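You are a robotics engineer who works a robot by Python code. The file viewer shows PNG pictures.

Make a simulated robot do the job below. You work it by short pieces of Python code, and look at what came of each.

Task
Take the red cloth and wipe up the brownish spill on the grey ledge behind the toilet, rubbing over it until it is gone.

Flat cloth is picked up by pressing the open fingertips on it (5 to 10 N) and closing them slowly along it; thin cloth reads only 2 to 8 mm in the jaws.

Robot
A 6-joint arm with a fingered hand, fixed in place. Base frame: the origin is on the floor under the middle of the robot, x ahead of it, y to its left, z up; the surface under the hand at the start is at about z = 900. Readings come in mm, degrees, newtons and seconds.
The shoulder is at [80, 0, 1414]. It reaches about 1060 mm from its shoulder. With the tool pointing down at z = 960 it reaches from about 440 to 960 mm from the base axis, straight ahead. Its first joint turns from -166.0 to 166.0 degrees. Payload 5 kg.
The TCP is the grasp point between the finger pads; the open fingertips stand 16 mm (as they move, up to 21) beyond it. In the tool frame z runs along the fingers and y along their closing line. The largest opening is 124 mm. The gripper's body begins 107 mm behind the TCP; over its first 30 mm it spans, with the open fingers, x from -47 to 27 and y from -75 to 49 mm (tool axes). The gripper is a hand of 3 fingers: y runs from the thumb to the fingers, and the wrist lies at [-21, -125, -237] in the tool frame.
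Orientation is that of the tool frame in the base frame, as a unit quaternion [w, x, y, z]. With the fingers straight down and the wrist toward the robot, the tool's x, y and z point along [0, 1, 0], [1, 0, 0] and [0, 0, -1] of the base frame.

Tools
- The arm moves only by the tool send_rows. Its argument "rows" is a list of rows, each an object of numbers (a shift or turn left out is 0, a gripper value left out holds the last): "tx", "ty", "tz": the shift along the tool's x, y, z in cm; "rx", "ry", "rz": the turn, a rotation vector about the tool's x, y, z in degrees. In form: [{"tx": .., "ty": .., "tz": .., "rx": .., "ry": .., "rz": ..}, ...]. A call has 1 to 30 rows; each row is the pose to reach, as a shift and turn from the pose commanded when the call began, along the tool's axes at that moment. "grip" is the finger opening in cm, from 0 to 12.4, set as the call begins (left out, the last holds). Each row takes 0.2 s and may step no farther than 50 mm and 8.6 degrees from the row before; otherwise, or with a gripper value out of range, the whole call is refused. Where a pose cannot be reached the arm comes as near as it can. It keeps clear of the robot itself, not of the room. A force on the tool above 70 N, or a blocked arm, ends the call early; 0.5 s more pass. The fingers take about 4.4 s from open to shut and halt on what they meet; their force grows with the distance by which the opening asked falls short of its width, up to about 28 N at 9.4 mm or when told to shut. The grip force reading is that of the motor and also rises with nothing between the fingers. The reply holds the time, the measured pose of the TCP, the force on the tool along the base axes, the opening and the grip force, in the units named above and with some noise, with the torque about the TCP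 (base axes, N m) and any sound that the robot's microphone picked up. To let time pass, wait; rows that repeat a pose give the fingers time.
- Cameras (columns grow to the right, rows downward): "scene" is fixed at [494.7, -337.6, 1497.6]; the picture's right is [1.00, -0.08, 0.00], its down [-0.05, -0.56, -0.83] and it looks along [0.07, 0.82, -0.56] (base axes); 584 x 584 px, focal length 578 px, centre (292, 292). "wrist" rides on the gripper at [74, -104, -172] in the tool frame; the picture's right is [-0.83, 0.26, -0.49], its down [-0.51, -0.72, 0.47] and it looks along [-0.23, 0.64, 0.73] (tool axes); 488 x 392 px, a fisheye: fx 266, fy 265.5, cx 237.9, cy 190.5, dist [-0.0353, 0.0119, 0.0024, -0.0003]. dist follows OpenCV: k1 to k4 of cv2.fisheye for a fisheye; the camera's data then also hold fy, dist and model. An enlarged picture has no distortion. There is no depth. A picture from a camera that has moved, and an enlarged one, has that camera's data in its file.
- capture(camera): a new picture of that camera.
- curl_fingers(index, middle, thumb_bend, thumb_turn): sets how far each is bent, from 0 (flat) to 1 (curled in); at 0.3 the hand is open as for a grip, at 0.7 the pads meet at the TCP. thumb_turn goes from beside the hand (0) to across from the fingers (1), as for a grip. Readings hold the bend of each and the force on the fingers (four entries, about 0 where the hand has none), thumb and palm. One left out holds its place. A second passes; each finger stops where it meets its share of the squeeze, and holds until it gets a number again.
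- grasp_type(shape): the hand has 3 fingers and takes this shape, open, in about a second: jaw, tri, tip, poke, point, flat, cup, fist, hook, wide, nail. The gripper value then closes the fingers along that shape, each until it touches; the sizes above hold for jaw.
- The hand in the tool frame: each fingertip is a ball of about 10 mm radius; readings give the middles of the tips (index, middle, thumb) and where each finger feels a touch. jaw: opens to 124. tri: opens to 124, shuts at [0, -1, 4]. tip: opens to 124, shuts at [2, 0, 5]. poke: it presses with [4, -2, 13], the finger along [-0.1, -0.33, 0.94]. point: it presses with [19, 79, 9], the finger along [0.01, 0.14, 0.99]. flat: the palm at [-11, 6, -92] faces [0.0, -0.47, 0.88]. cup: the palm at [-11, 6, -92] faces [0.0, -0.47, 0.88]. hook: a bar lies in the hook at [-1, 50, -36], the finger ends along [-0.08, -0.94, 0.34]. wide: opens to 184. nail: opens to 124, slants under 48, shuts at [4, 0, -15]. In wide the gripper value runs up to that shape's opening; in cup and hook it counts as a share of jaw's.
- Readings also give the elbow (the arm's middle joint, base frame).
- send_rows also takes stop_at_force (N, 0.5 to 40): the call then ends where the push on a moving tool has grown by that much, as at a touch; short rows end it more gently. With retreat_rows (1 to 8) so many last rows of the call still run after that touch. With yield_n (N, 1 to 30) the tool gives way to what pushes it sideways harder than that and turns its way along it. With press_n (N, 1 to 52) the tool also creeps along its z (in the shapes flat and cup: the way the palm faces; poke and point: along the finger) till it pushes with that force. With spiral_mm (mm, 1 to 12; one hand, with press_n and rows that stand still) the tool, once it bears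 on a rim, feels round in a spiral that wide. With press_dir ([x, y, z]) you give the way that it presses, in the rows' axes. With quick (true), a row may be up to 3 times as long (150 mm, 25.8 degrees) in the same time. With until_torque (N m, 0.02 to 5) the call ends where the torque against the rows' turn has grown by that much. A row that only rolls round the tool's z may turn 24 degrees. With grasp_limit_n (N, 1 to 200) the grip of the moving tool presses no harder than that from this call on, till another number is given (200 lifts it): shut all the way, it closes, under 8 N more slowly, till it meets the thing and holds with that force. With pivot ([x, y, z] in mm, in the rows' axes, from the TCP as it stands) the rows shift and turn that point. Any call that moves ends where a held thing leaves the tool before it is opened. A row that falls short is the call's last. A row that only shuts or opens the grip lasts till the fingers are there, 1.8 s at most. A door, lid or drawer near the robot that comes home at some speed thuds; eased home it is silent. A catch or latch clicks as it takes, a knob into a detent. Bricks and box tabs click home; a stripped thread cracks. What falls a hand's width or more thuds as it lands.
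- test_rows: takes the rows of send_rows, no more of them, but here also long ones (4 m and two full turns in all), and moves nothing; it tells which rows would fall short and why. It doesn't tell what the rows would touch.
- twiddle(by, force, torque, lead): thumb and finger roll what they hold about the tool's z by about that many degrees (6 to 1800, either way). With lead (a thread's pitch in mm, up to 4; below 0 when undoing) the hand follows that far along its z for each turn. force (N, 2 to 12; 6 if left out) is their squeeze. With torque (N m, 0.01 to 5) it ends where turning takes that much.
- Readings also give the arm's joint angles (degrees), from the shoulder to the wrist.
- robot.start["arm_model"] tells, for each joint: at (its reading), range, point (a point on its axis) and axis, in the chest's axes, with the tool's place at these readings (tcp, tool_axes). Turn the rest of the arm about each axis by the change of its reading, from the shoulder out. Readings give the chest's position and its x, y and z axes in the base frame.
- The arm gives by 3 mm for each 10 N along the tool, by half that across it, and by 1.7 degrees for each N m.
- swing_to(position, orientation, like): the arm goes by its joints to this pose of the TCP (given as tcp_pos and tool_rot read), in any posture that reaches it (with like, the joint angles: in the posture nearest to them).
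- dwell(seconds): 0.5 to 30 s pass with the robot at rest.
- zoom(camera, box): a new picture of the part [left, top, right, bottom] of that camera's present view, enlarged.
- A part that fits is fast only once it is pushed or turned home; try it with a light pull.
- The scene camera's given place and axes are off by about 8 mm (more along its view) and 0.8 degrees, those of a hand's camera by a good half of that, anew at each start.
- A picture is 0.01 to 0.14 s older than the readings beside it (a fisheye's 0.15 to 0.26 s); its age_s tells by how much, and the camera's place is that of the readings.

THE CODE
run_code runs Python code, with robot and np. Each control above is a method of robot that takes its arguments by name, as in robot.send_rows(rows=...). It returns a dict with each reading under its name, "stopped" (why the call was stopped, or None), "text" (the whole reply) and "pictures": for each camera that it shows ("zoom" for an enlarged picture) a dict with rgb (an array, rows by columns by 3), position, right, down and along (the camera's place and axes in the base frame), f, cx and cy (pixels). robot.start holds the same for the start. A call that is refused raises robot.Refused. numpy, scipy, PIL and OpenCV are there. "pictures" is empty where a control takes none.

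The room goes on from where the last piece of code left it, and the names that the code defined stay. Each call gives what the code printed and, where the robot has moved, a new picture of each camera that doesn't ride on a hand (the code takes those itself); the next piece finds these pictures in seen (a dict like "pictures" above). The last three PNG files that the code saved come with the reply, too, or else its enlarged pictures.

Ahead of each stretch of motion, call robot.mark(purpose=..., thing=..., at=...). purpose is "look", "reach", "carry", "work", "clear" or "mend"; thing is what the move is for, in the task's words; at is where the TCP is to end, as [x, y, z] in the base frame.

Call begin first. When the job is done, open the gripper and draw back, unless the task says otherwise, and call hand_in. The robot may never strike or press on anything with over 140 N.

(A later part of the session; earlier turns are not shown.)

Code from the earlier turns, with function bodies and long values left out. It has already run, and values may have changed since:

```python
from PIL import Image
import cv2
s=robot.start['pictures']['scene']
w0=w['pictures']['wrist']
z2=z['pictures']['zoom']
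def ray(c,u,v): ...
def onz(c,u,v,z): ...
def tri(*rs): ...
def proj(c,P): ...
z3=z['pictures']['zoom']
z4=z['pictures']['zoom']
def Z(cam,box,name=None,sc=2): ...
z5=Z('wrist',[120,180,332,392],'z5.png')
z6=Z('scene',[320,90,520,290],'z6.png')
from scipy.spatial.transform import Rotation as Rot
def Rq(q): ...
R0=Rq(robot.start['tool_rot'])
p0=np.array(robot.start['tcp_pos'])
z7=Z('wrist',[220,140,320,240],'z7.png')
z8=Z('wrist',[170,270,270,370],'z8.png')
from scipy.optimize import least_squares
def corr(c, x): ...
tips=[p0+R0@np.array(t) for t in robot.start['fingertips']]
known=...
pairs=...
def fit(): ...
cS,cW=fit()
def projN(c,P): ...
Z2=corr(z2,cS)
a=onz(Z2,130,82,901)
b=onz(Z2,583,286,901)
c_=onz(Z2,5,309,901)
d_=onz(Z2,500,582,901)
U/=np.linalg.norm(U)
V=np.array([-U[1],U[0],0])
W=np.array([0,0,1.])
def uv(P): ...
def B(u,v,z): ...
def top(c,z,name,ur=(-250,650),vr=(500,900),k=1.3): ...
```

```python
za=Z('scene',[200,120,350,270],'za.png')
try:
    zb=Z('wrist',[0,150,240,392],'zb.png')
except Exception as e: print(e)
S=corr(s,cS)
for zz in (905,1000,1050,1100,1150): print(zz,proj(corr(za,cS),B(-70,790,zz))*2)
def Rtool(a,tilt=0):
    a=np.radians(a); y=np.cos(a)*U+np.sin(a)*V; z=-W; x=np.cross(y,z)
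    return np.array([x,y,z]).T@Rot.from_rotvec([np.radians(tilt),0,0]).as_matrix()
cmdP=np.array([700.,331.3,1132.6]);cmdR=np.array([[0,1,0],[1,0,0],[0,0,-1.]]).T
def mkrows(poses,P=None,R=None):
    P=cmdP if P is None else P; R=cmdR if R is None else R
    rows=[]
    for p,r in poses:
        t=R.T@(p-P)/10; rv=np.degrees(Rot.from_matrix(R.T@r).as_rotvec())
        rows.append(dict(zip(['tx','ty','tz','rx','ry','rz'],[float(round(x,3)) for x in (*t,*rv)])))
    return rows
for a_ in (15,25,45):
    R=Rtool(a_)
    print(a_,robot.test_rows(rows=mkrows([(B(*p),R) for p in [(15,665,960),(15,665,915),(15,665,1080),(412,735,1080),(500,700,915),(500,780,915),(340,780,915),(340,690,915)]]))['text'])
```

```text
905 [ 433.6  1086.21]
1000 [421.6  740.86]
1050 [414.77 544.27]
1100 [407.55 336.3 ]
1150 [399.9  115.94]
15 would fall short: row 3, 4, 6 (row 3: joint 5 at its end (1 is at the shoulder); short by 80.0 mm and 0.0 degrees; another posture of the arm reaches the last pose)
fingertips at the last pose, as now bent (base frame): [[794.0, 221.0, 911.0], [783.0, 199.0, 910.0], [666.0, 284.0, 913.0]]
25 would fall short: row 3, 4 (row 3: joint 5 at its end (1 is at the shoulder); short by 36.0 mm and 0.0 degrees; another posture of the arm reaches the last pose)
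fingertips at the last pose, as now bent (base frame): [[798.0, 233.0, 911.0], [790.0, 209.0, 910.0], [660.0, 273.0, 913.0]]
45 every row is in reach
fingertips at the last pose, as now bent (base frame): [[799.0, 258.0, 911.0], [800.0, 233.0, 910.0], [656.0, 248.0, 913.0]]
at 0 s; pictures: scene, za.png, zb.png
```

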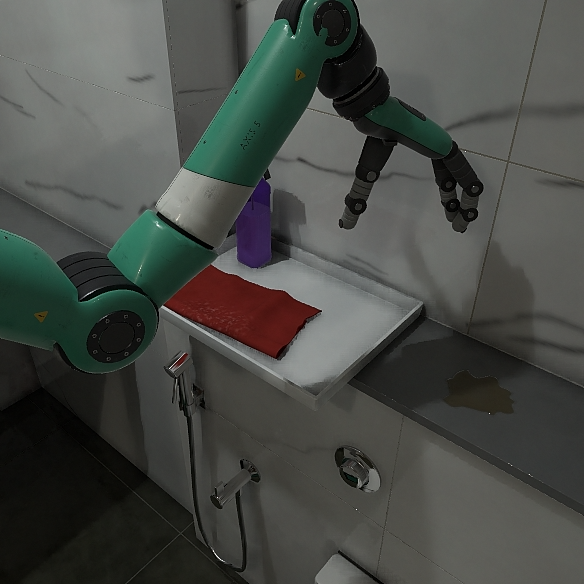

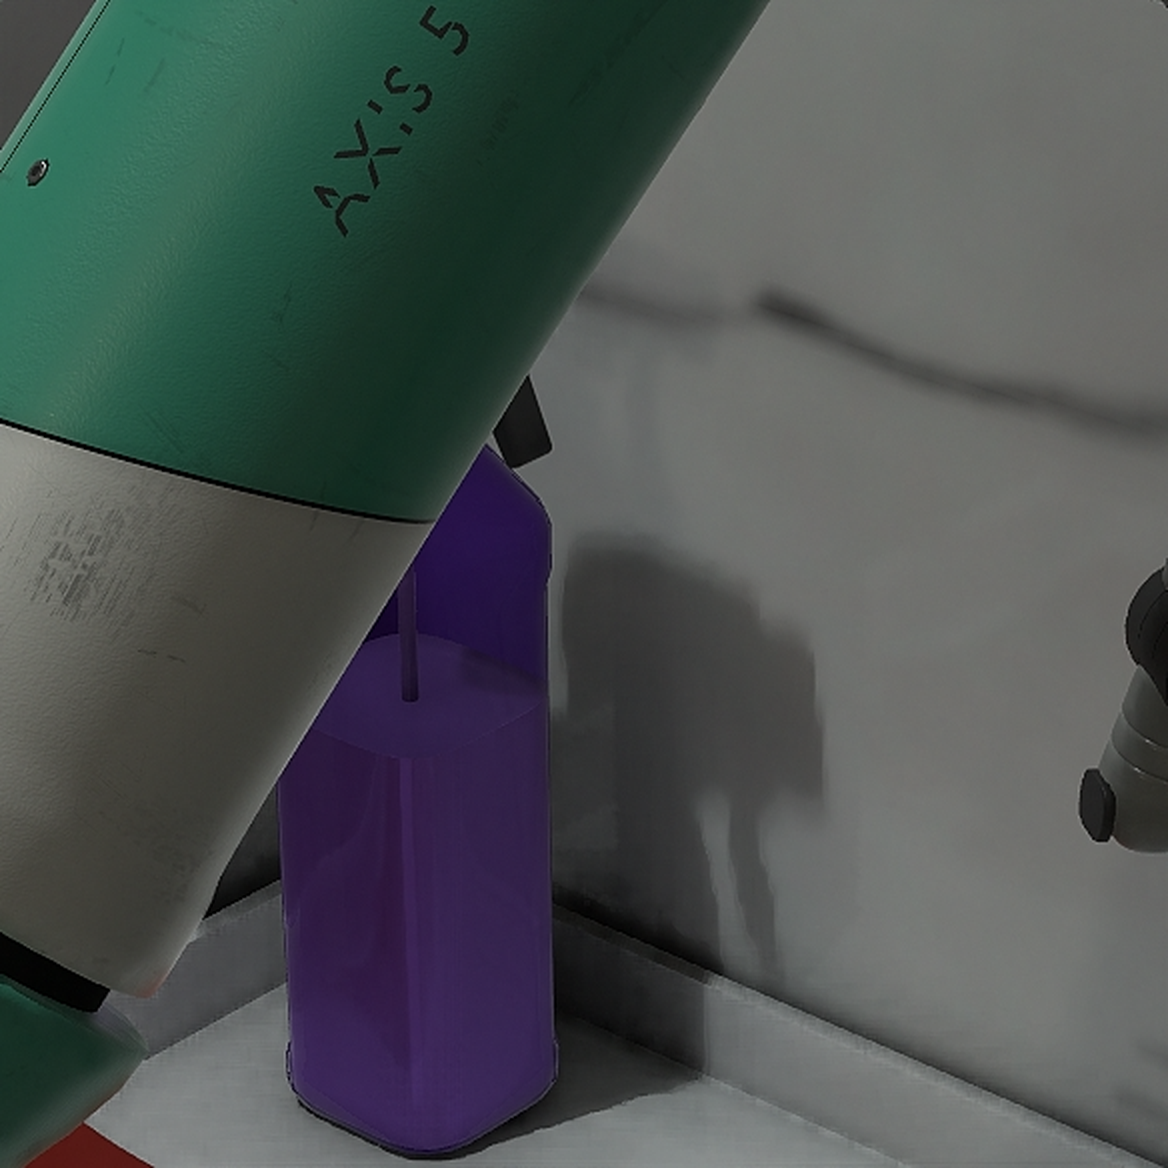

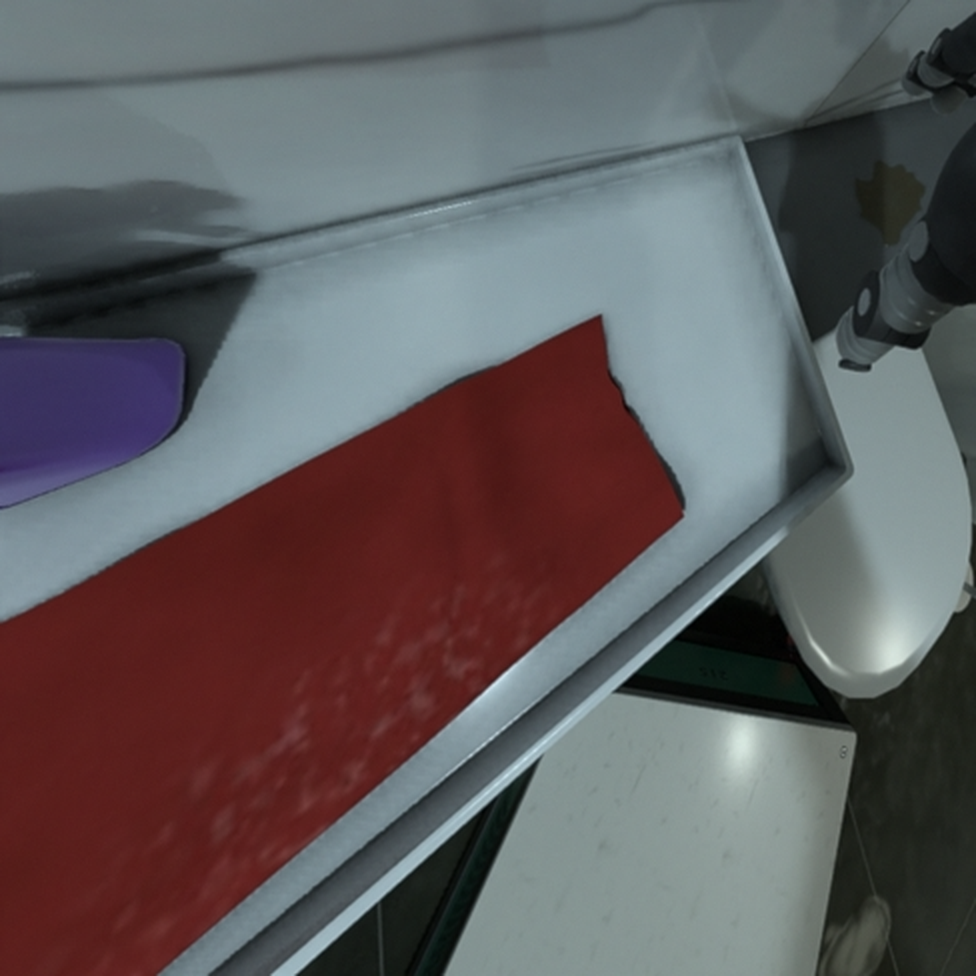

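```python
am=robot.start['arm_model'];ch=np.array([0,0,1413.6])
def fk(q):
    R=np.eye(3);t=np.zeros(3);pts=[]
    for i in range(7):
        ax=np.array(am['axis'][i]);p=np.array(am['point'][i])
        pts.append(R@p+t+ch)
        Ri=Rot.from_rotvec(ax*np.radians(q[i]-am['at'][i])).as_matrix()
        t=R@(p-Ri@p)+t;R=R@Ri
    return R@np.array(am['tcp'])+t+ch,R@np.array(am['tool_axes']).T,pts
def ik(P,R,q0=None):
    q0=np.array(am['at'] if q0 is None else q0)
    def res(q):
        p,r,_=fk(q);return np.r_[p-P,300*Rot.from_matrix(R.T@r).as_rotvec(),q[2]]
    r=least_squares(res,q0);return r.x,r.cost
for a_ in (25,35,45):
    print(a_)
    for p in [(15,665,915),(15,665,1030),(15,665,1080),(250,700,1080),(412,735,1080),(500,700,915),(500,780,915),(340,780,915),(340,690,915)]:
        q,c=ik(B(*p),Rtool(a_));pts=fk(q)[2]
        print(p,q.round(0),round(c,1),'el',uv(pts[3]).round(0),'wr',uv(pts[5]).round(0))
```

```text
25
(15, 665, 915) [ -60.   23.    0.   89.  -37. -102.   69.] 0.0 el [   4.  250. 1048.] wr [ -89.  593. 1152.]
(15, 665, 1030) [ -60.   30.   -0.   98.  -41. -114.   59.] 0.0 el [  -6.  289. 1073.] wr [ -89.  593. 1267.]
(15, 665, 1080) [ -60.   34.    0.  100.  -43. -119.   54.] 0.0 el [ -12.  311. 1091.] wr [ -89.  593. 1317.]
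(250, 700, 1080) [ -36.   36.   -0.   95.  -31. -106.   40.] 0.0 el [  99.  330. 1102.] wr [ 146.  628. 1318.]
(412, 735, 1080) [-23.  46.   0.  77. -24. -93.  35.] 0.0 el [ 181.  357. 1153.] wr [ 308.  663. 1318.]
(500, 700, 915) [-14.  40.  -0.  61. -21. -71.  36.] 0.0 el [ 208.  311. 1120.] wr [ 396.  628. 1153.]
(500, 780, 915) [-18.  58.  -0.  27. -26. -57.  46.] 0.0 el [ 228.  386. 1224.] wr [ 396.  708. 1152.]
(340, 780, 915) [-30.  42.  -0.  58. -28. -75.  51.] 0.0 el [ 138.  352. 1131.] wr [ 236.  708. 1152.]
(340, 690, 915) [-27.  28.  -0.  82. -26. -83.  44.] 0.0 el [ 126.  275. 1066.] wr [ 236.  618. 1152.]
35
(15, 665, 915) [-59.  21.  -0.  93. -35. -97.  60.] 0.0 el [  12.  234. 1039.] wr [ -75.  576. 1152.]
(15, 665, 1030) [ -59.   27.    0.  102.  -37. -110.   50.] 0.0 el [   1.  276. 1064.] wr [ -75.  576. 1267.]
(15, 665, 1080) [ -59.   32.   -0.  104.  -38. -115.   46.] 0.0 el [  -5.  300. 1081.] wr [ -75.  576. 1317.]
(250, 700, 1080) [ -35.   35.    0.   99.  -26. -103.   32.] 0.0 el [ 106.  320. 1095.] wr [ 160.  611. 1318.]
(412, 735, 1080) [-21.  44.   0.  79. -18. -91.  25.] 0.0 el [ 188.  347. 1145.] wr [ 322.  646. 1318.]
(500, 700, 915) [-13.  39.   0.  64. -14. -68.  24.] 0.0 el [ 212.  300. 1114.] wr [ 410.  611. 1153.]
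(500, 780, 915) [-16.  54.   0.  34. -19. -56.  32.] 0.0 el [ 232.  371. 1203.] wr [ 410.  691. 1153.]
(340, 780, 915) [-28.  40.  -0.  62. -23. -72.  39.] 0.0 el [ 143.  338. 1119.] wr [ 250.  691. 1153.]
(340, 690, 915) [-26.  26.   0.  84. -21. -80.  33.] 0.0 el [ 130.  263. 1059.] wr [ 250.  601. 1153.]
45
(15, 665, 915) [-58.  18.  -0.  97. -31. -93.  50.] 0.0 el [  19.  220. 1032.] wr [ -58.  562. 1152.]
(15, 665, 1030) [ -58.   25.    0.  105.  -32. -106.   42.] 0.0 el [   9.  265. 1056.] wr [ -58.  562. 1268.]
(15, 665, 1080) [ -58.   30.   -0.  108.  -33. -112.   38.] 0.0 el [   3.  291. 1073.] wr [ -58.  562. 1318.]
(250, 700, 1080) [ -33.   33.   -0.  101.  -19. -101.   23.] 0.0 el [ 114.  312. 1089.] wr [ 177.  597. 1318.]
(412, 735, 1080) [-19.  44.   0.  81. -11. -89.  15.] 0.0 el [ 196.  339. 1141.] wr [ 339.  632. 1318.]
(500, 700, 915) [-11.  38.  -0.  64.  -7. -66.  11.] 0.0 el [ 219.  293. 1111.] wr [ 427.  597. 1153.]
(500, 780, 915) [-14.  53.   0.  37. -10. -54.  18.] 0.0 el [ 238.  361. 1194.] wr [ 427.  677. 1153.]
(340, 780, 915) [-26.  38.   0.  64. -17. -69.  28.] 0.0 el [ 149.  328. 1111.] wr [ 267.  677. 1153.]
(340, 690, 915) [-23.  25.  -0.  86. -14. -77.  22.] 0.0 el [ 135.  255. 1056.] wr [ 267.  587. 1153.]
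at 0 s; pictures: none, as the robot has not moved
```

```python
from scipy.spatial.transform import Slerp
def show(r):
    print('stopped',r['stopped'],'t',r['time'],'uvz',uv(np.array(r['tcp_pos'])).round(1),'F',r['force'],'T',r['torque'],'w',r['gripper_width'],'gf',r['grasp_force'],'ff',r['finger forces'],'tips',r['fingertips'])
def send(poses,**kw):
    global cmdP,cmdR,last
    r=robot.send_rows(rows=mkrows(poses),**kw)
    if r['stopped'] or 'press_n' in kw or 'stop_at_force' in kw:
        cmdP=np.array(r['tcp_pos'],float)
    else: cmdP=np.array(poses[-1][0],float)
    cmdR=poses[-1][1]; last=r
    show(r); return r
def bez(ctrl,n,R1=None):
    ctrl=[np.array(c,float) for c in ctrl]
    ts=np.linspace(0,1,400);pts=[np.tile(c,(400,1)) for c in ctrl]
    while len(pts)>1: pts=[(1-ts[:,None])*a+ts[:,None]*b for a,b in zip(pts,pts[1:])]
    C=pts[0];L=np.r_[0,np.cumsum(np.linalg.norm(np.diff(C,axis=0),axis=1))]
    R1=cmdR if R1 is None else R1
    sl=Slerp([0,1],Rot.from_matrix([cmdR,R1]));out=[]
    for i in range(1,n+1):
        t=i/n;f=t*t*(3-2*t)
        out.append((np.array([np.interp(f*L[-1],L,C[:,k]) for k in range(3)]),sl(f).as_matrix()))
    return out
RG=Rtool(35)
G=B(15,665,945)
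robot.mark(purpose='reach',thing='red cloth',at=B(15,665,921).tolist())
r=send(bez([cmdP,B(15,665,1040),G],14,RG),grip=11.0)
w1=robot.capture(camera='wrist')['pictures']['wrist']
Image.fromarray(w1['rgb']).resize((976,784),Image.LANCZOS).save('w1.png')
z=Z('scene',[110,150,370,410],'zs.png')
```

```text
stopped None t 3.2 uvz [ 14.4 662.9 946.5] F [0.2, 0.3, -0.3] T [0.02, 0.04, -0.03] w 109.3 gf 0.0 ff [0.0, 0.1, 0.0, 0.1, 0.0, 0.1] tips [[7.8, 65.5, 4.9], [-15.8, 65.1, 4.8], [0.1, -66.5, 3.7]]
at 3 s; pictures: scene, w1.png, zs.png
```

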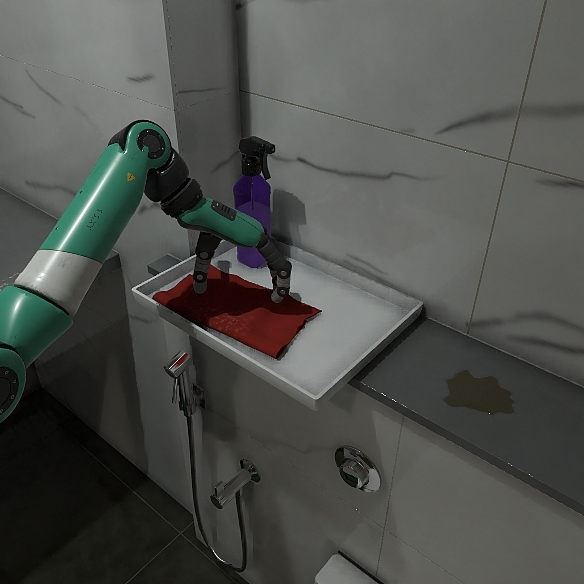

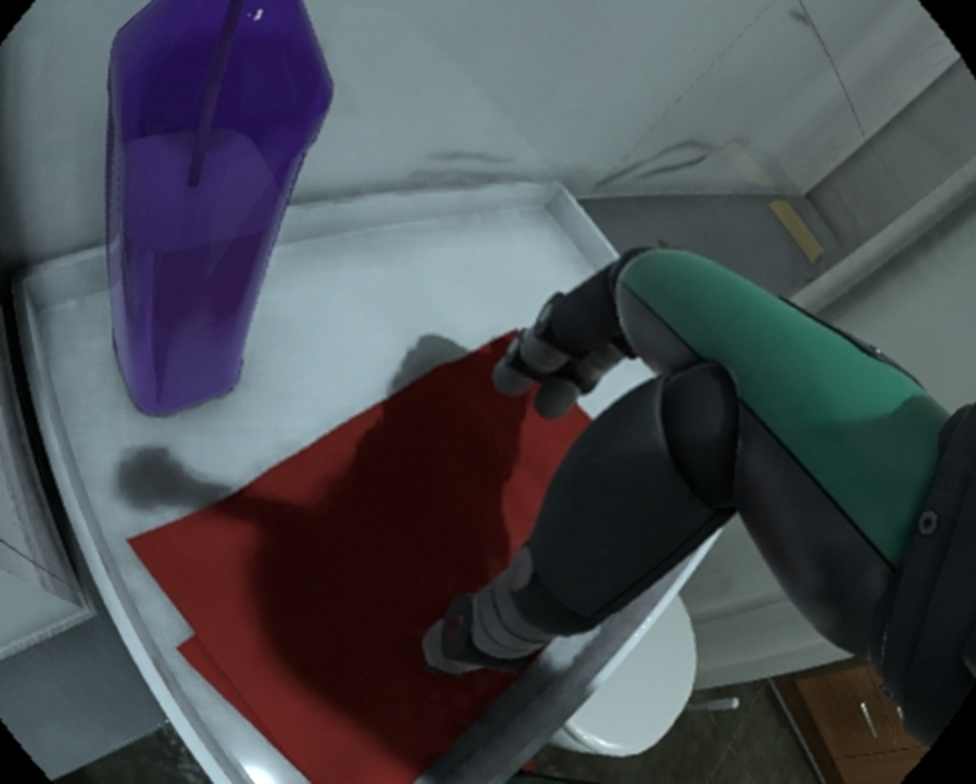

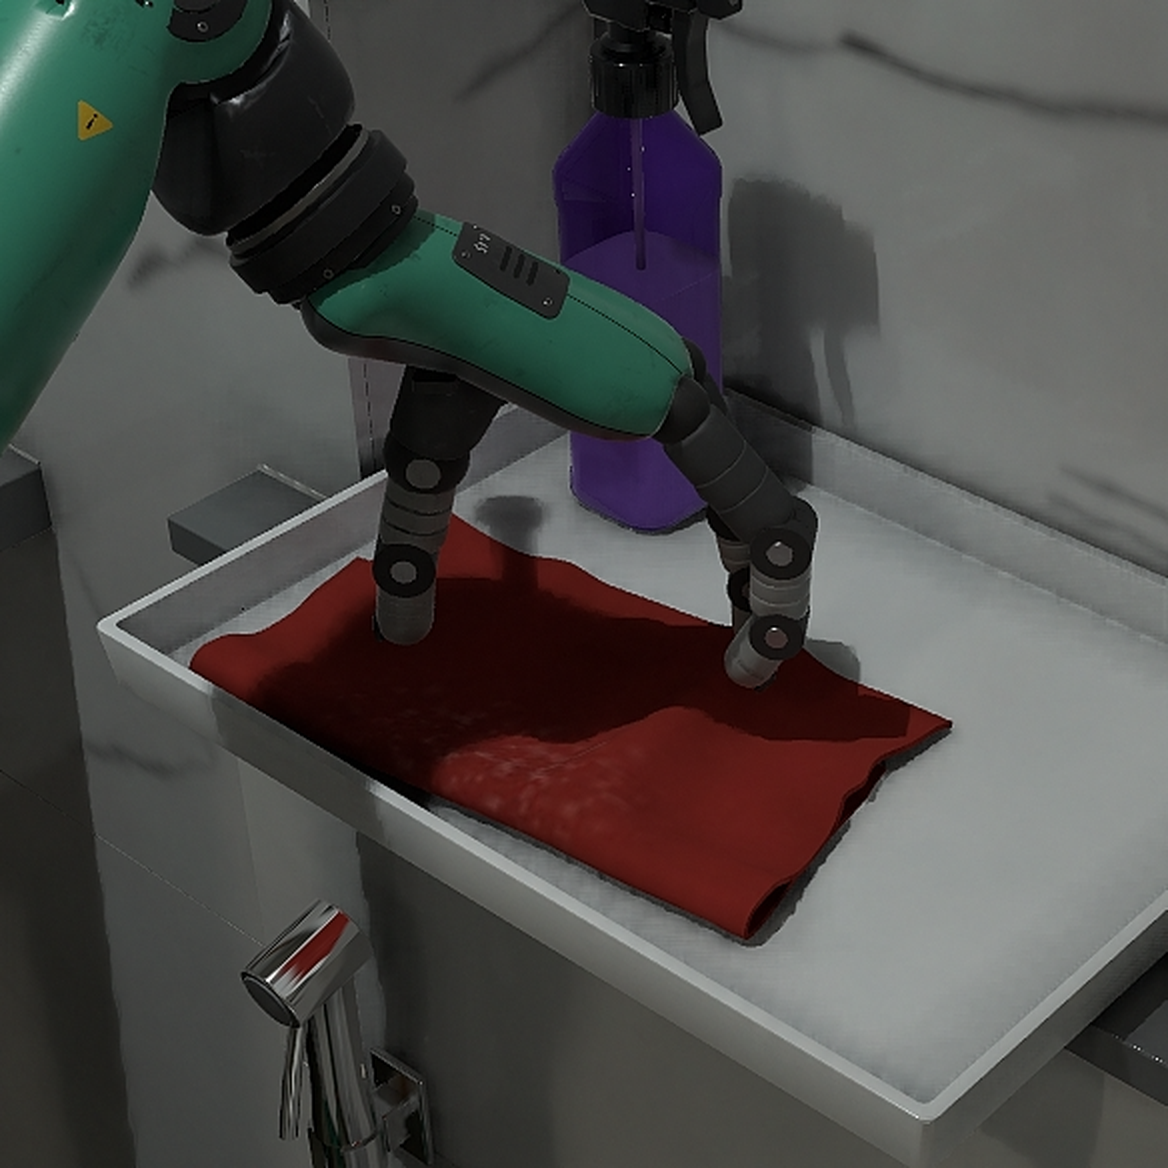

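```python
top(corr(w1,cW),907,'t1.png',(-200,300),(540,880),2)
s1=seen['scene']
robot.mark(purpose='reach',thing='red cloth',at=B(14,661,920).tolist())
r=send([(B(14,661,z),RG) for z in (940,935,930,926,923,920,917,914)],stop_at_force=3)
z=Z('scene',[110,150,370,410],'zs.png')
```

```text
stopped stopped in row 8: the force on the tool changed by as much as was asked; the commanded pose now lies on the row's line, as far along as the tool got t 5.3 uvz [ 15.2 661.8 922.3] F [-0.1, 0.6, 1.3] T [-0.03, -0.01, -0.02] w 109.2 gf 0.0 ff [0.1, 0.0, 0.1, 0.1, 0.0, 0.1] tips [[7.8, 65.5, 4.9], [-15.8, 65.1, 4.8], [0.1, -66.5, 3.7]]
at 5 s; pictures: scene, t1.png, zs.png
```

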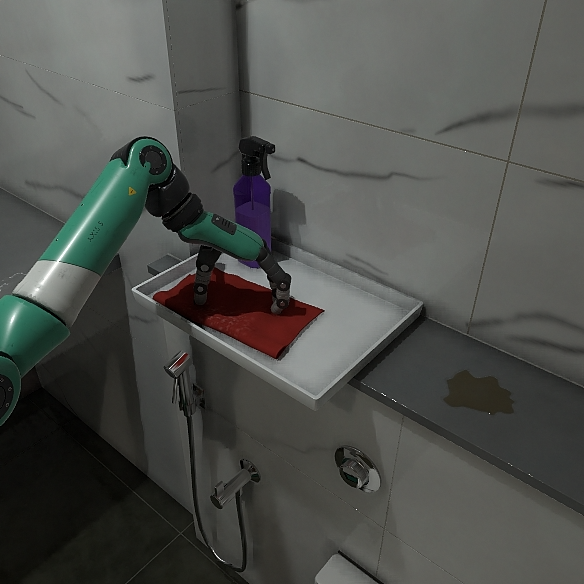

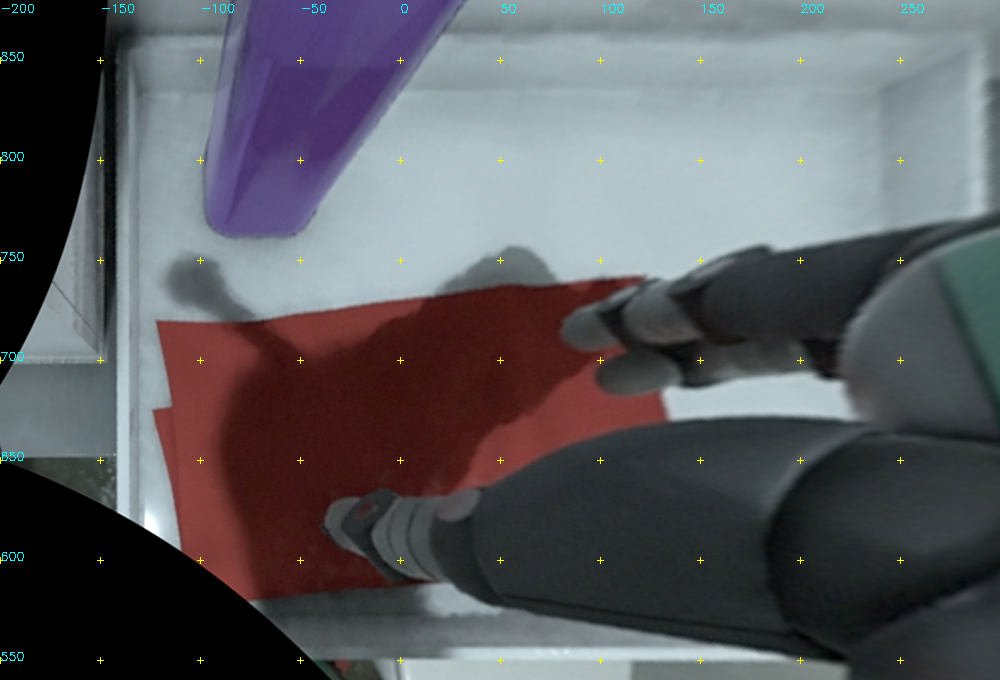

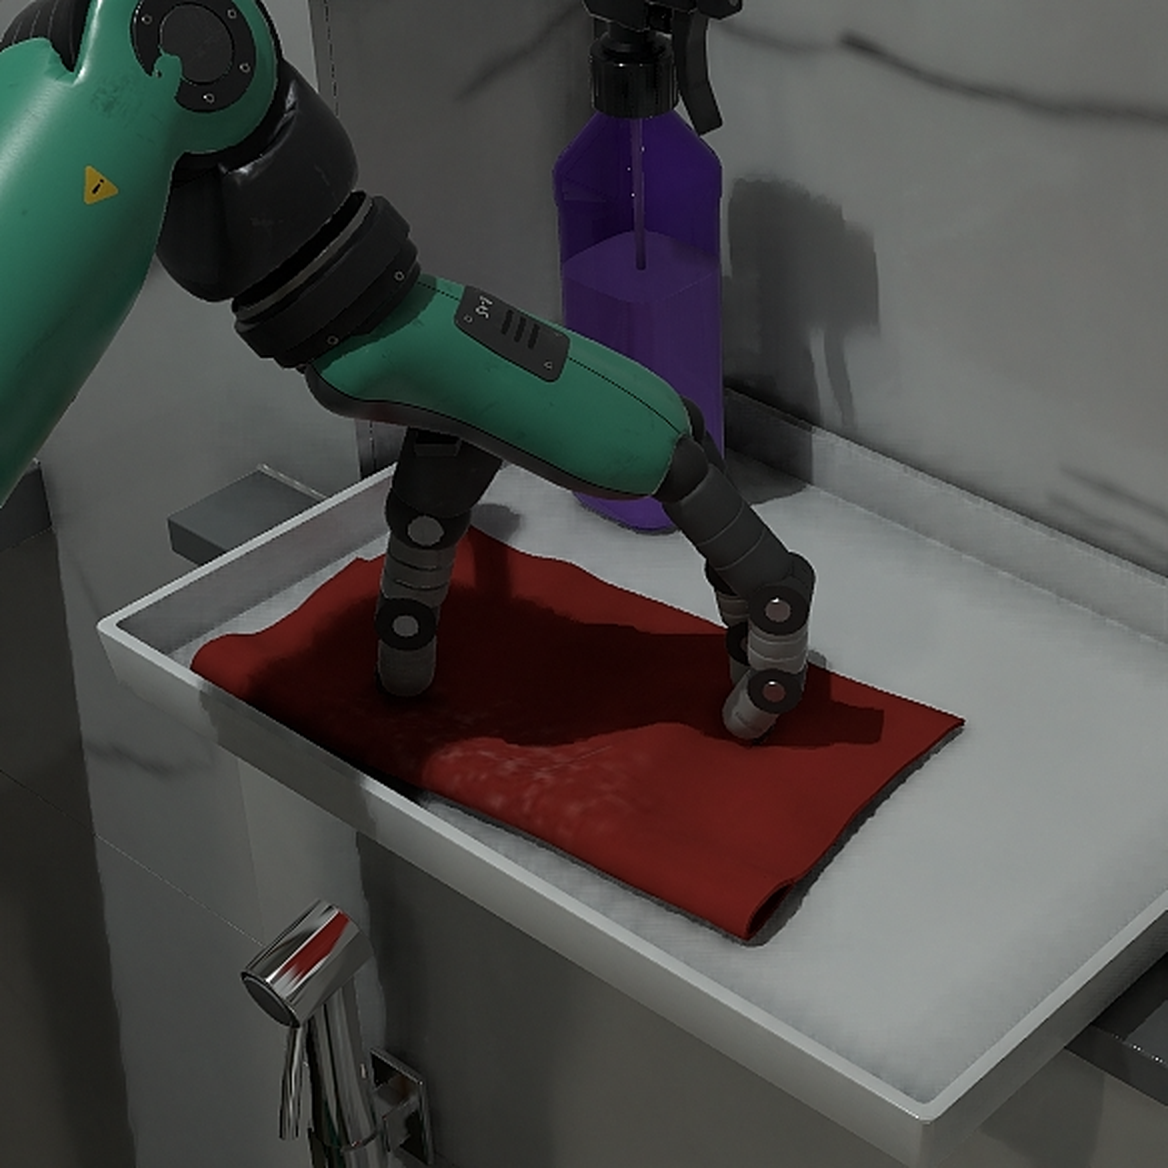

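```python
robot.mark(purpose='reach',thing='red cloth',at=cmdP.tolist())
r=send([(cmdP,RG)]*3,press_n=7)
print(r['text'])
if r['force'][2]>4 and r['tcp_pos'][2]>915:
    r=send([(cmdP,RG)]*21,press_n=7,grip=0)
    print(r['text'])
z=Z('scene',[110,150,370,410],'zs.png')
w2=robot.capture(camera='wrist')['pictures']['wrist']
Image.fromarray(w2['rgb']).resize((976,784),Image.LANCZOS).save('w1.png')
```

```text
stopped None t 6.4 uvz [ 13.5 662.9 921.6] F [0.8, -1.3, 7.4] T [-0.04, 0.07, -0.03] w 111.8 gf 0.1 ff [0.0, 0.0, 0.1, 0.1, 0.0, 0.0] tips [[7.8, 65.5, 4.9], [-15.8, 65.1, 4.8], [0.1, -66.5, 3.7]]
time: 6.4
tcp_pos: [477.7, 459.8, 921.6]
tool_rot: [0.003, 0.766, 0.642, 0.002]
force: [0.8, -1.3, 7.4]
mean force: [-0.22, -0.5, 5.63]
torque: [-0.04, 0.07, -0.03]
gripper_width: 111.8
grasp_force: 0.1
shape: jaw
bend: [0.35, 0.34, 0.33, 0.98]
finger forces: [0.0, 0.0, 0.1, 0.1, 0.0, 0.0]
fingertips: [[7.8, 65.5, 4.9], [-15.8, 65.1, 4.8], [0.1, -66.5, 3.7]]
joint angles: [-59.6, 20.7, 0.0, 94.2, -35.1, -98.3, 59.2]
elbow: [173.0, 157.4, 1039.9]
joints allow a turn about the tool's z of: [30.0, -170.0]
chest position: [0.0, 0.2, 1413.4]
chest axes: [[1.0, 0.0, 0.0001], [0.0, 1.0, 0.0001], [-0.0001, -0.0001, 1.0]]
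stopped None t 15.5 uvz [ 13.5 662.5 921.7] F [-0.5, 0.7, 6.6] T [-0.01, 0.16, 0.03] w 0.0 gf 28.5 ff [0.1, 0.0, 0.0, 0.0, 0.1, 0.0] tips [[9.5, 0.6, 3.6], [-14.7, 2.7, 3.4], [-0.3, -21.3, 3.1]]
time: 15.5
tcp_pos: [477.4, 459.5, 921.7]
tool_rot: [-0.001, 0.766, 0.643, -0.001]
force: [-0.5, 0.7, 6.6]
mean force: [-0.89, 0.12, 6.81]
torque: [-0.01, 0.16, 0.03]
gripper_width: 0.0
grasp_force: 28.5
shape: jaw
bend: [0.7, 0.72, 0.63, 1.0]
finger forces: [0.1, 0.0, 0.0, 0.0, 0.1, 0.0]
fingertips: [[9.5, 0.6, 3.6], [-14.7, 2.7, 3.4], [-0.3, -21.3, 3.1]]
joint angles: [-59.4, 20.7, 0.0, 94.4, -34.6, -98.4, 59.1]
elbow: [174.1, 158.9, 1036.7]
joints allow a turn about the tool's z of: [30.0, -170.0]
chest position: [0.0, 0.2, 1413.4]
chest axes: [[1.0, 0.0, 0.0002], [0.0, 1.0, 0.0001], [-0.0002, -0.0001, 1.0]]
at 16 s; pictures: scene, zs.png, w1.png
```

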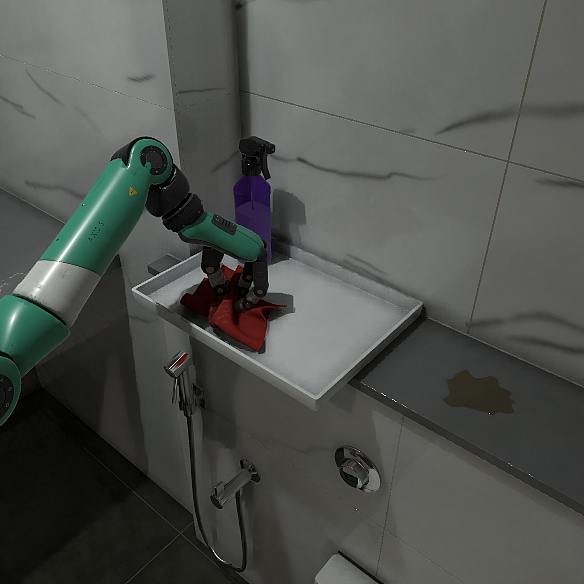

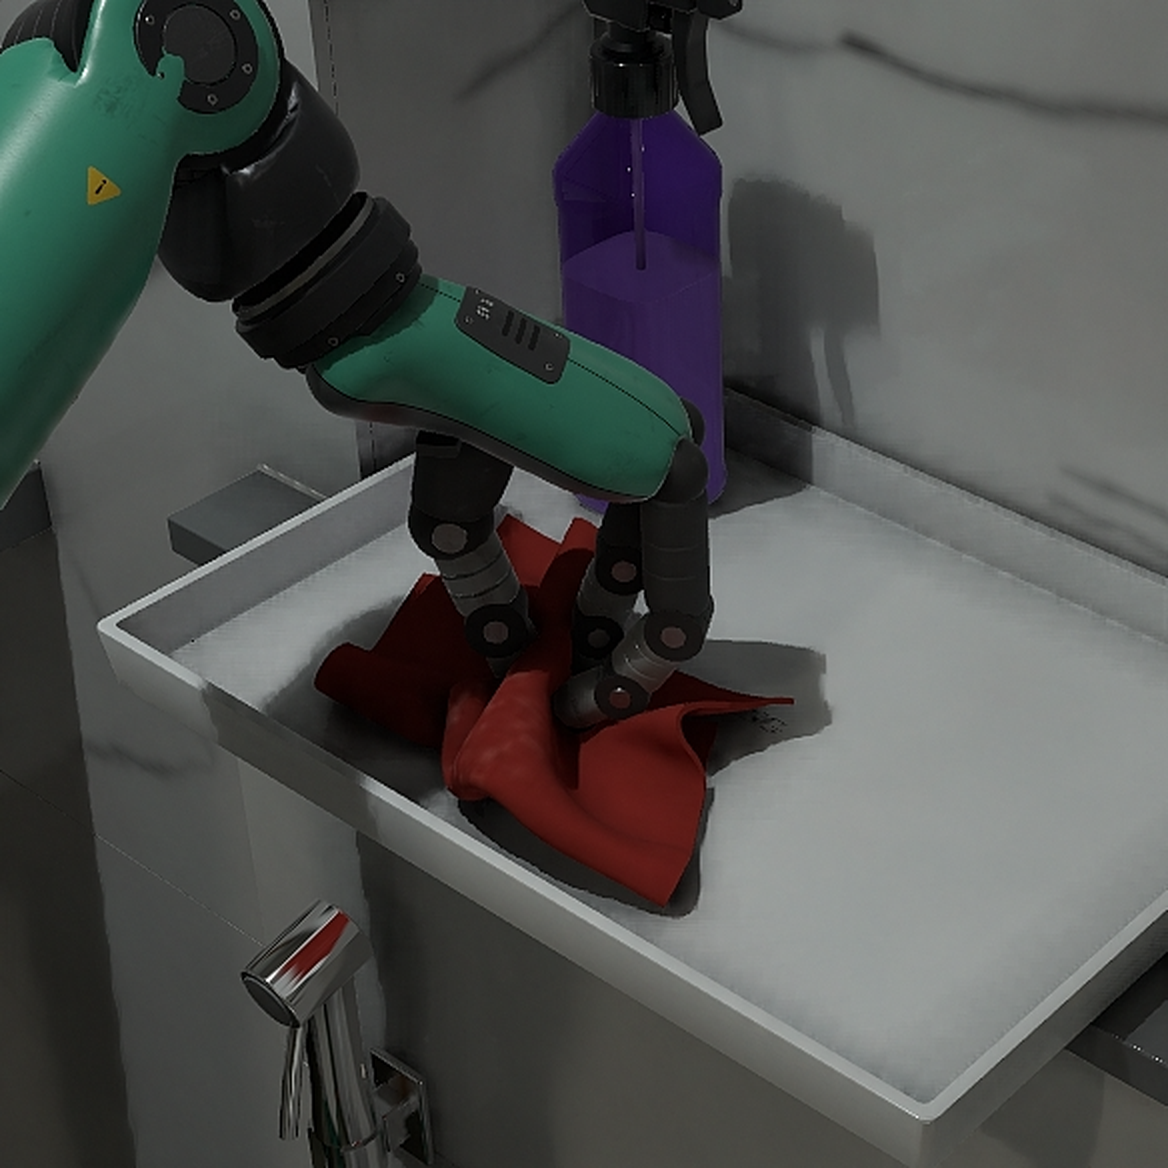

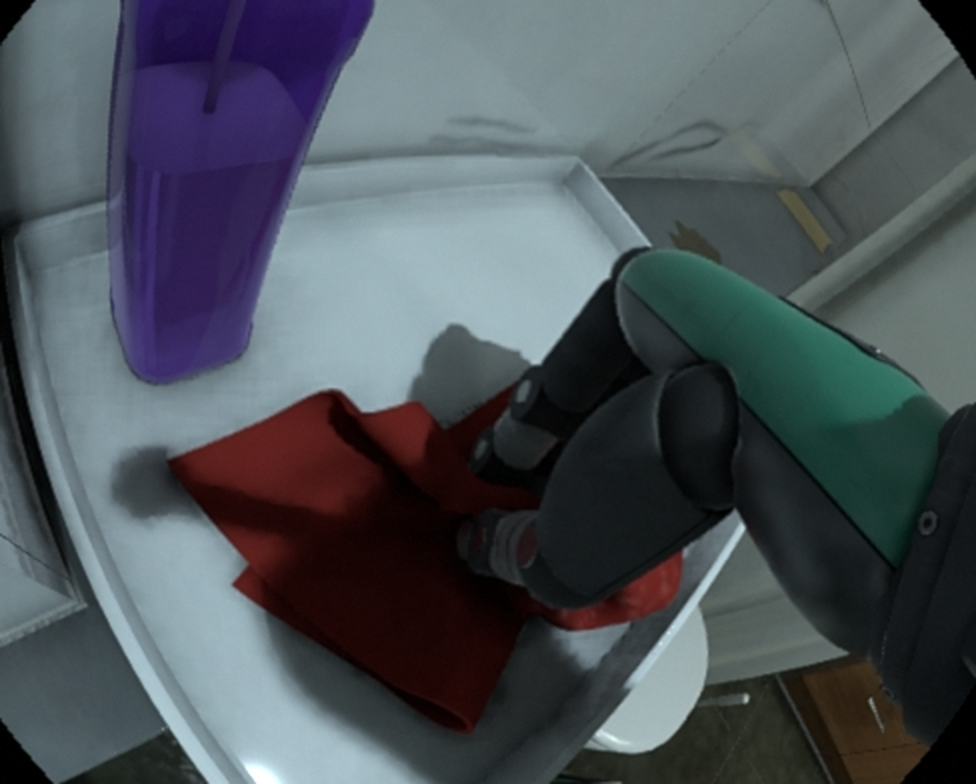

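```python
zy=Z('wrist',[320,50,440,170],'zy.png')
robot.mark(purpose='carry',thing='red cloth',at=B(110,685,1050).tolist())
r=send(bez([cmdP,B(14,662,1020),B(110,685,1050)],9))
z=Z('scene',[170,110,430,370],'zs.png')
w2=robot.capture(camera='wrist')['pictures']['wrist']
Image.fromarray(w2['rgb']).resize((976,784),Image.LANCZOS).save('w1.png')
```

```text
stopped None t 17.8 uvz [ 110.7  684.2 1047.6] F [0.2, 0.3, -0.6] T [-0.02, 0.03, -0.04] w 0.0 gf 27.9 ff [0.0, 0.1, 0.0, 0.0, 0.0, 0.0] tips [[9.0, 2.4, 5.2], [-14.7, 2.7, 3.4], [-0.3, -21.3, 3.1]]
at 18 s; pictures: scene, zy.png, zs.png, w1.png
```

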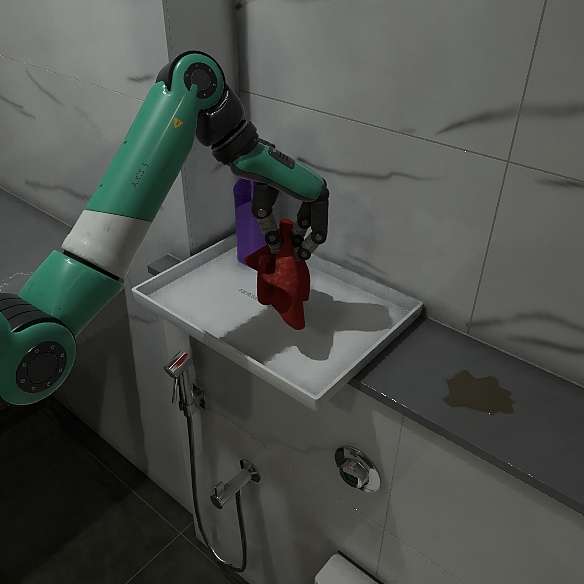

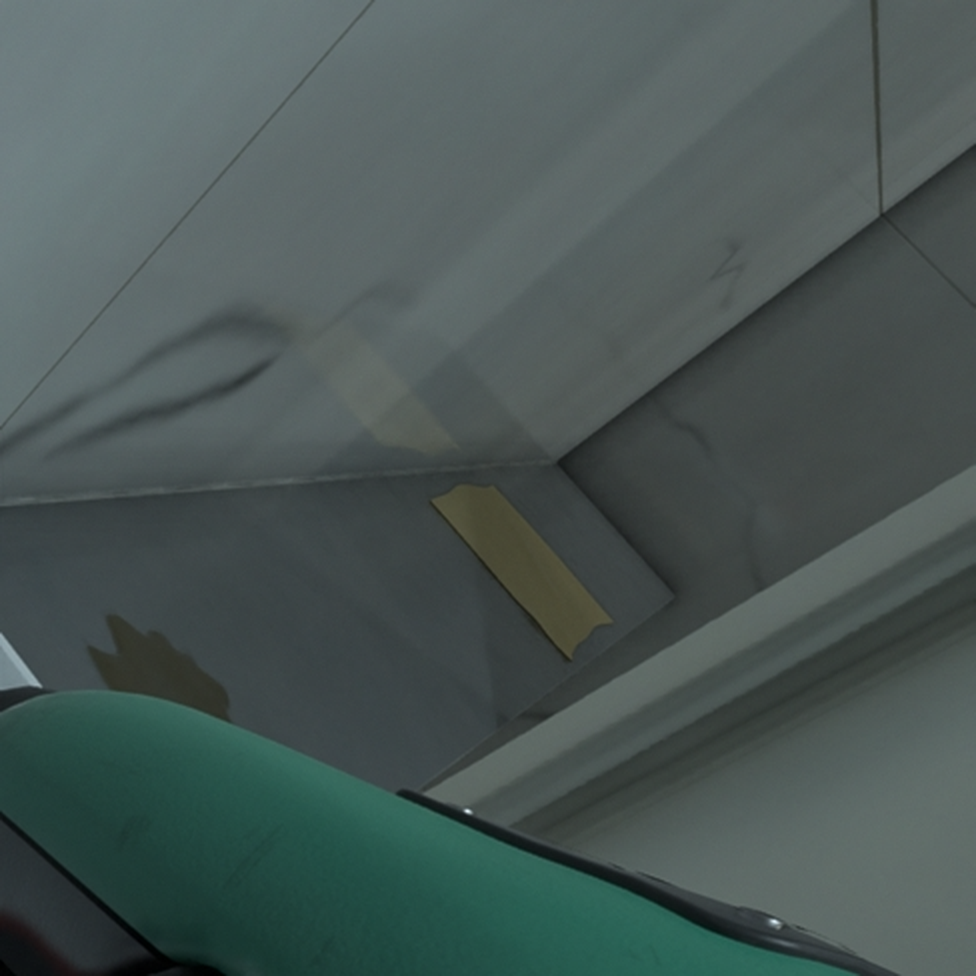

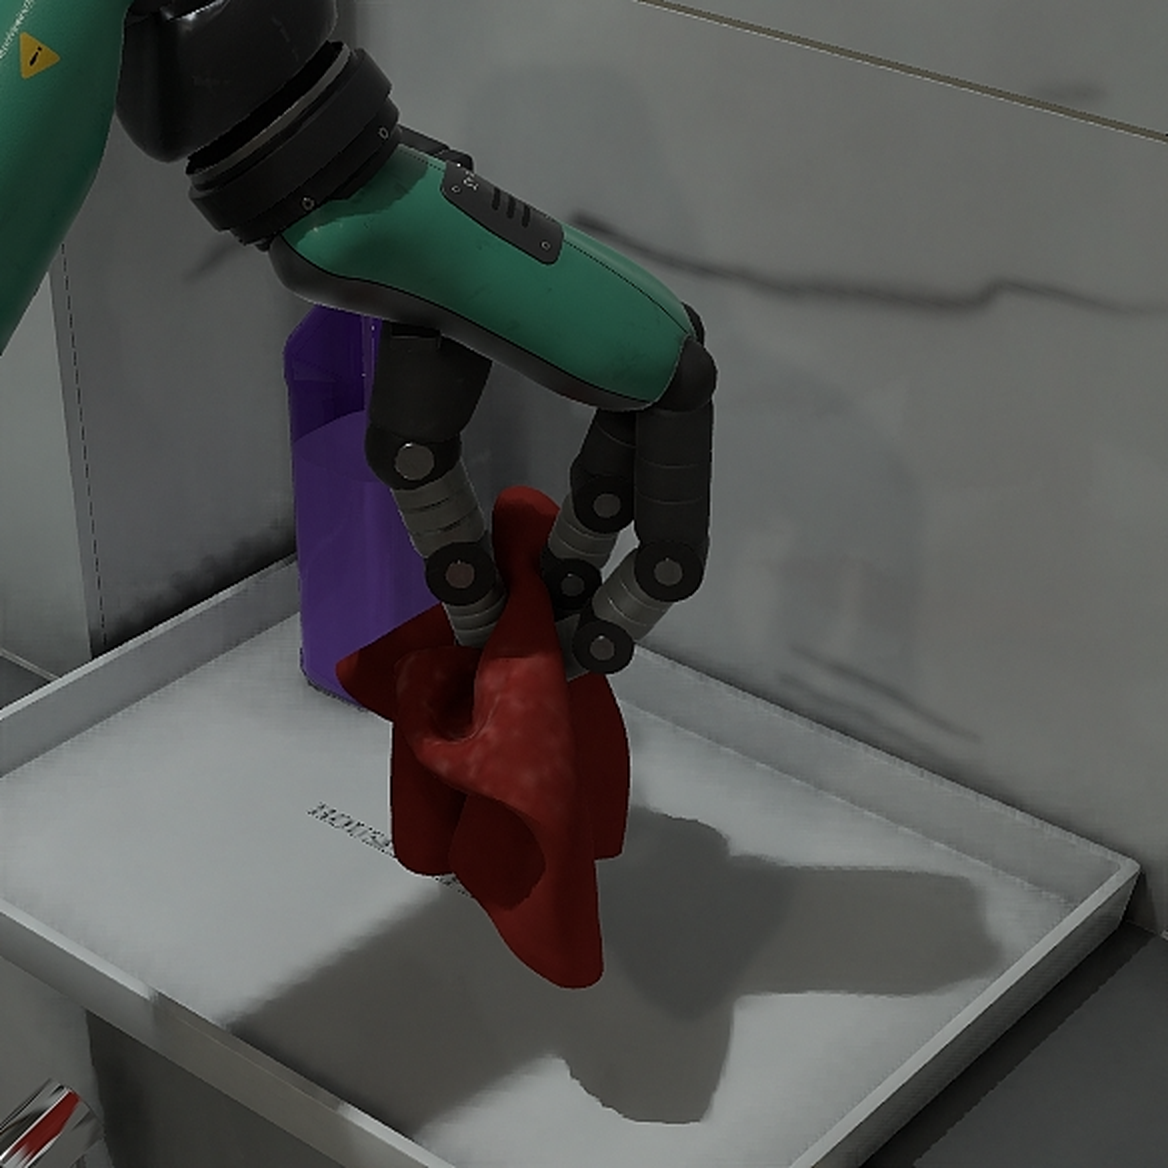

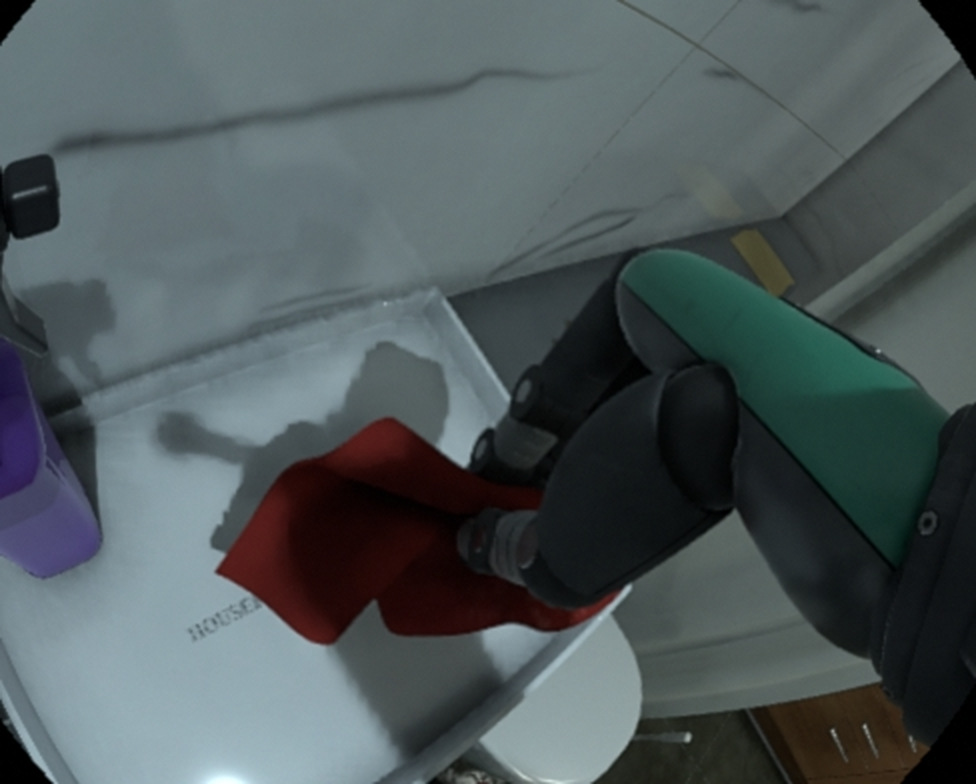

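```python
path=bez([cmdP,B(260,715,1085),B(415,745,1110),B(415,745,1040),B(415,745,945)],16)
print([tuple(uv(p).round()) for p,_ in path])
print(robot.test_rows(rows=mkrows(path))['text'])
robot.mark(purpose='carry',thing='red cloth',at=B(415,745,945).tolist())
r=send(path)
z=Z('scene',[344,230,584,470],'zs.png')
w2=robot.capture(camera='wrist')['pictures']['wrist']
Image.fromarray(w2['rgb']).resize((976,784),Image.LANCZOS).save('w1.png')
```

```text
[(np.float64(114.0), np.float64(686.0), np.float64(1051.0)), (np.float64(127.0), np.float64(688.0), np.float64(1054.0)), (np.float64(146.0), np.float64(692.0), np.float64(1058.0)), (np.float64(171.0), np.float64(697.0), np.float64(1063.0)), (np.float64(201.0), np.float64(703.0), np.float64(1069.0)), (np.float64(234.0), np.float64(710.0), np.float64(1074.0)), (np.float64(270.0), np.float64(717.0), np.float64(1078.0)), (np.float64(308.0), np.float64(724.0), np.float64(1079.0)), (np.float64(345.0), np.float64(731.0), np.float64(1075.0)), (np.float64(379.0), np.float64(738.0), np.float64(1062.0)), (np.float64(402.0), np.float64(742.0), np.float64(1038.0)), (np.float64(411.0), np.float64(744.0), np.float64(1009.0)), (np.float64(414.0), np.float64(745.0), np.float64(983.0)), (np.float64(415.0), np.float64(745.0), np.float64(963.0)), (np.float64(415.0), np.float64(745.0), np.float64(950.0)), (np.float64(415.0), np.float64(745.0), np.float64(945.0))]
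every row is in reach
fingertips at the last pose, as now bent (base frame): [[824.0, 242.0, 936.0], [821.0, 218.0, 937.0], [800.0, 237.0, 938.0]]
stopped None t 22.0 uvz [415.2 745.4 940.6] F [0.1, -0.5, 0.4] T [-0.02, 0.03, -0.03] w 0.0 gf 28.3 ff [0.0, 0.0, 0.0, 0.0, 0.1, 0.1] tips [[9.0, 2.4, 5.2], [-14.4, 2.8, 3.1], [-0.9, -20.0, 2.6]]
at 22 s; pictures: scene, zs.png, w1.png
```

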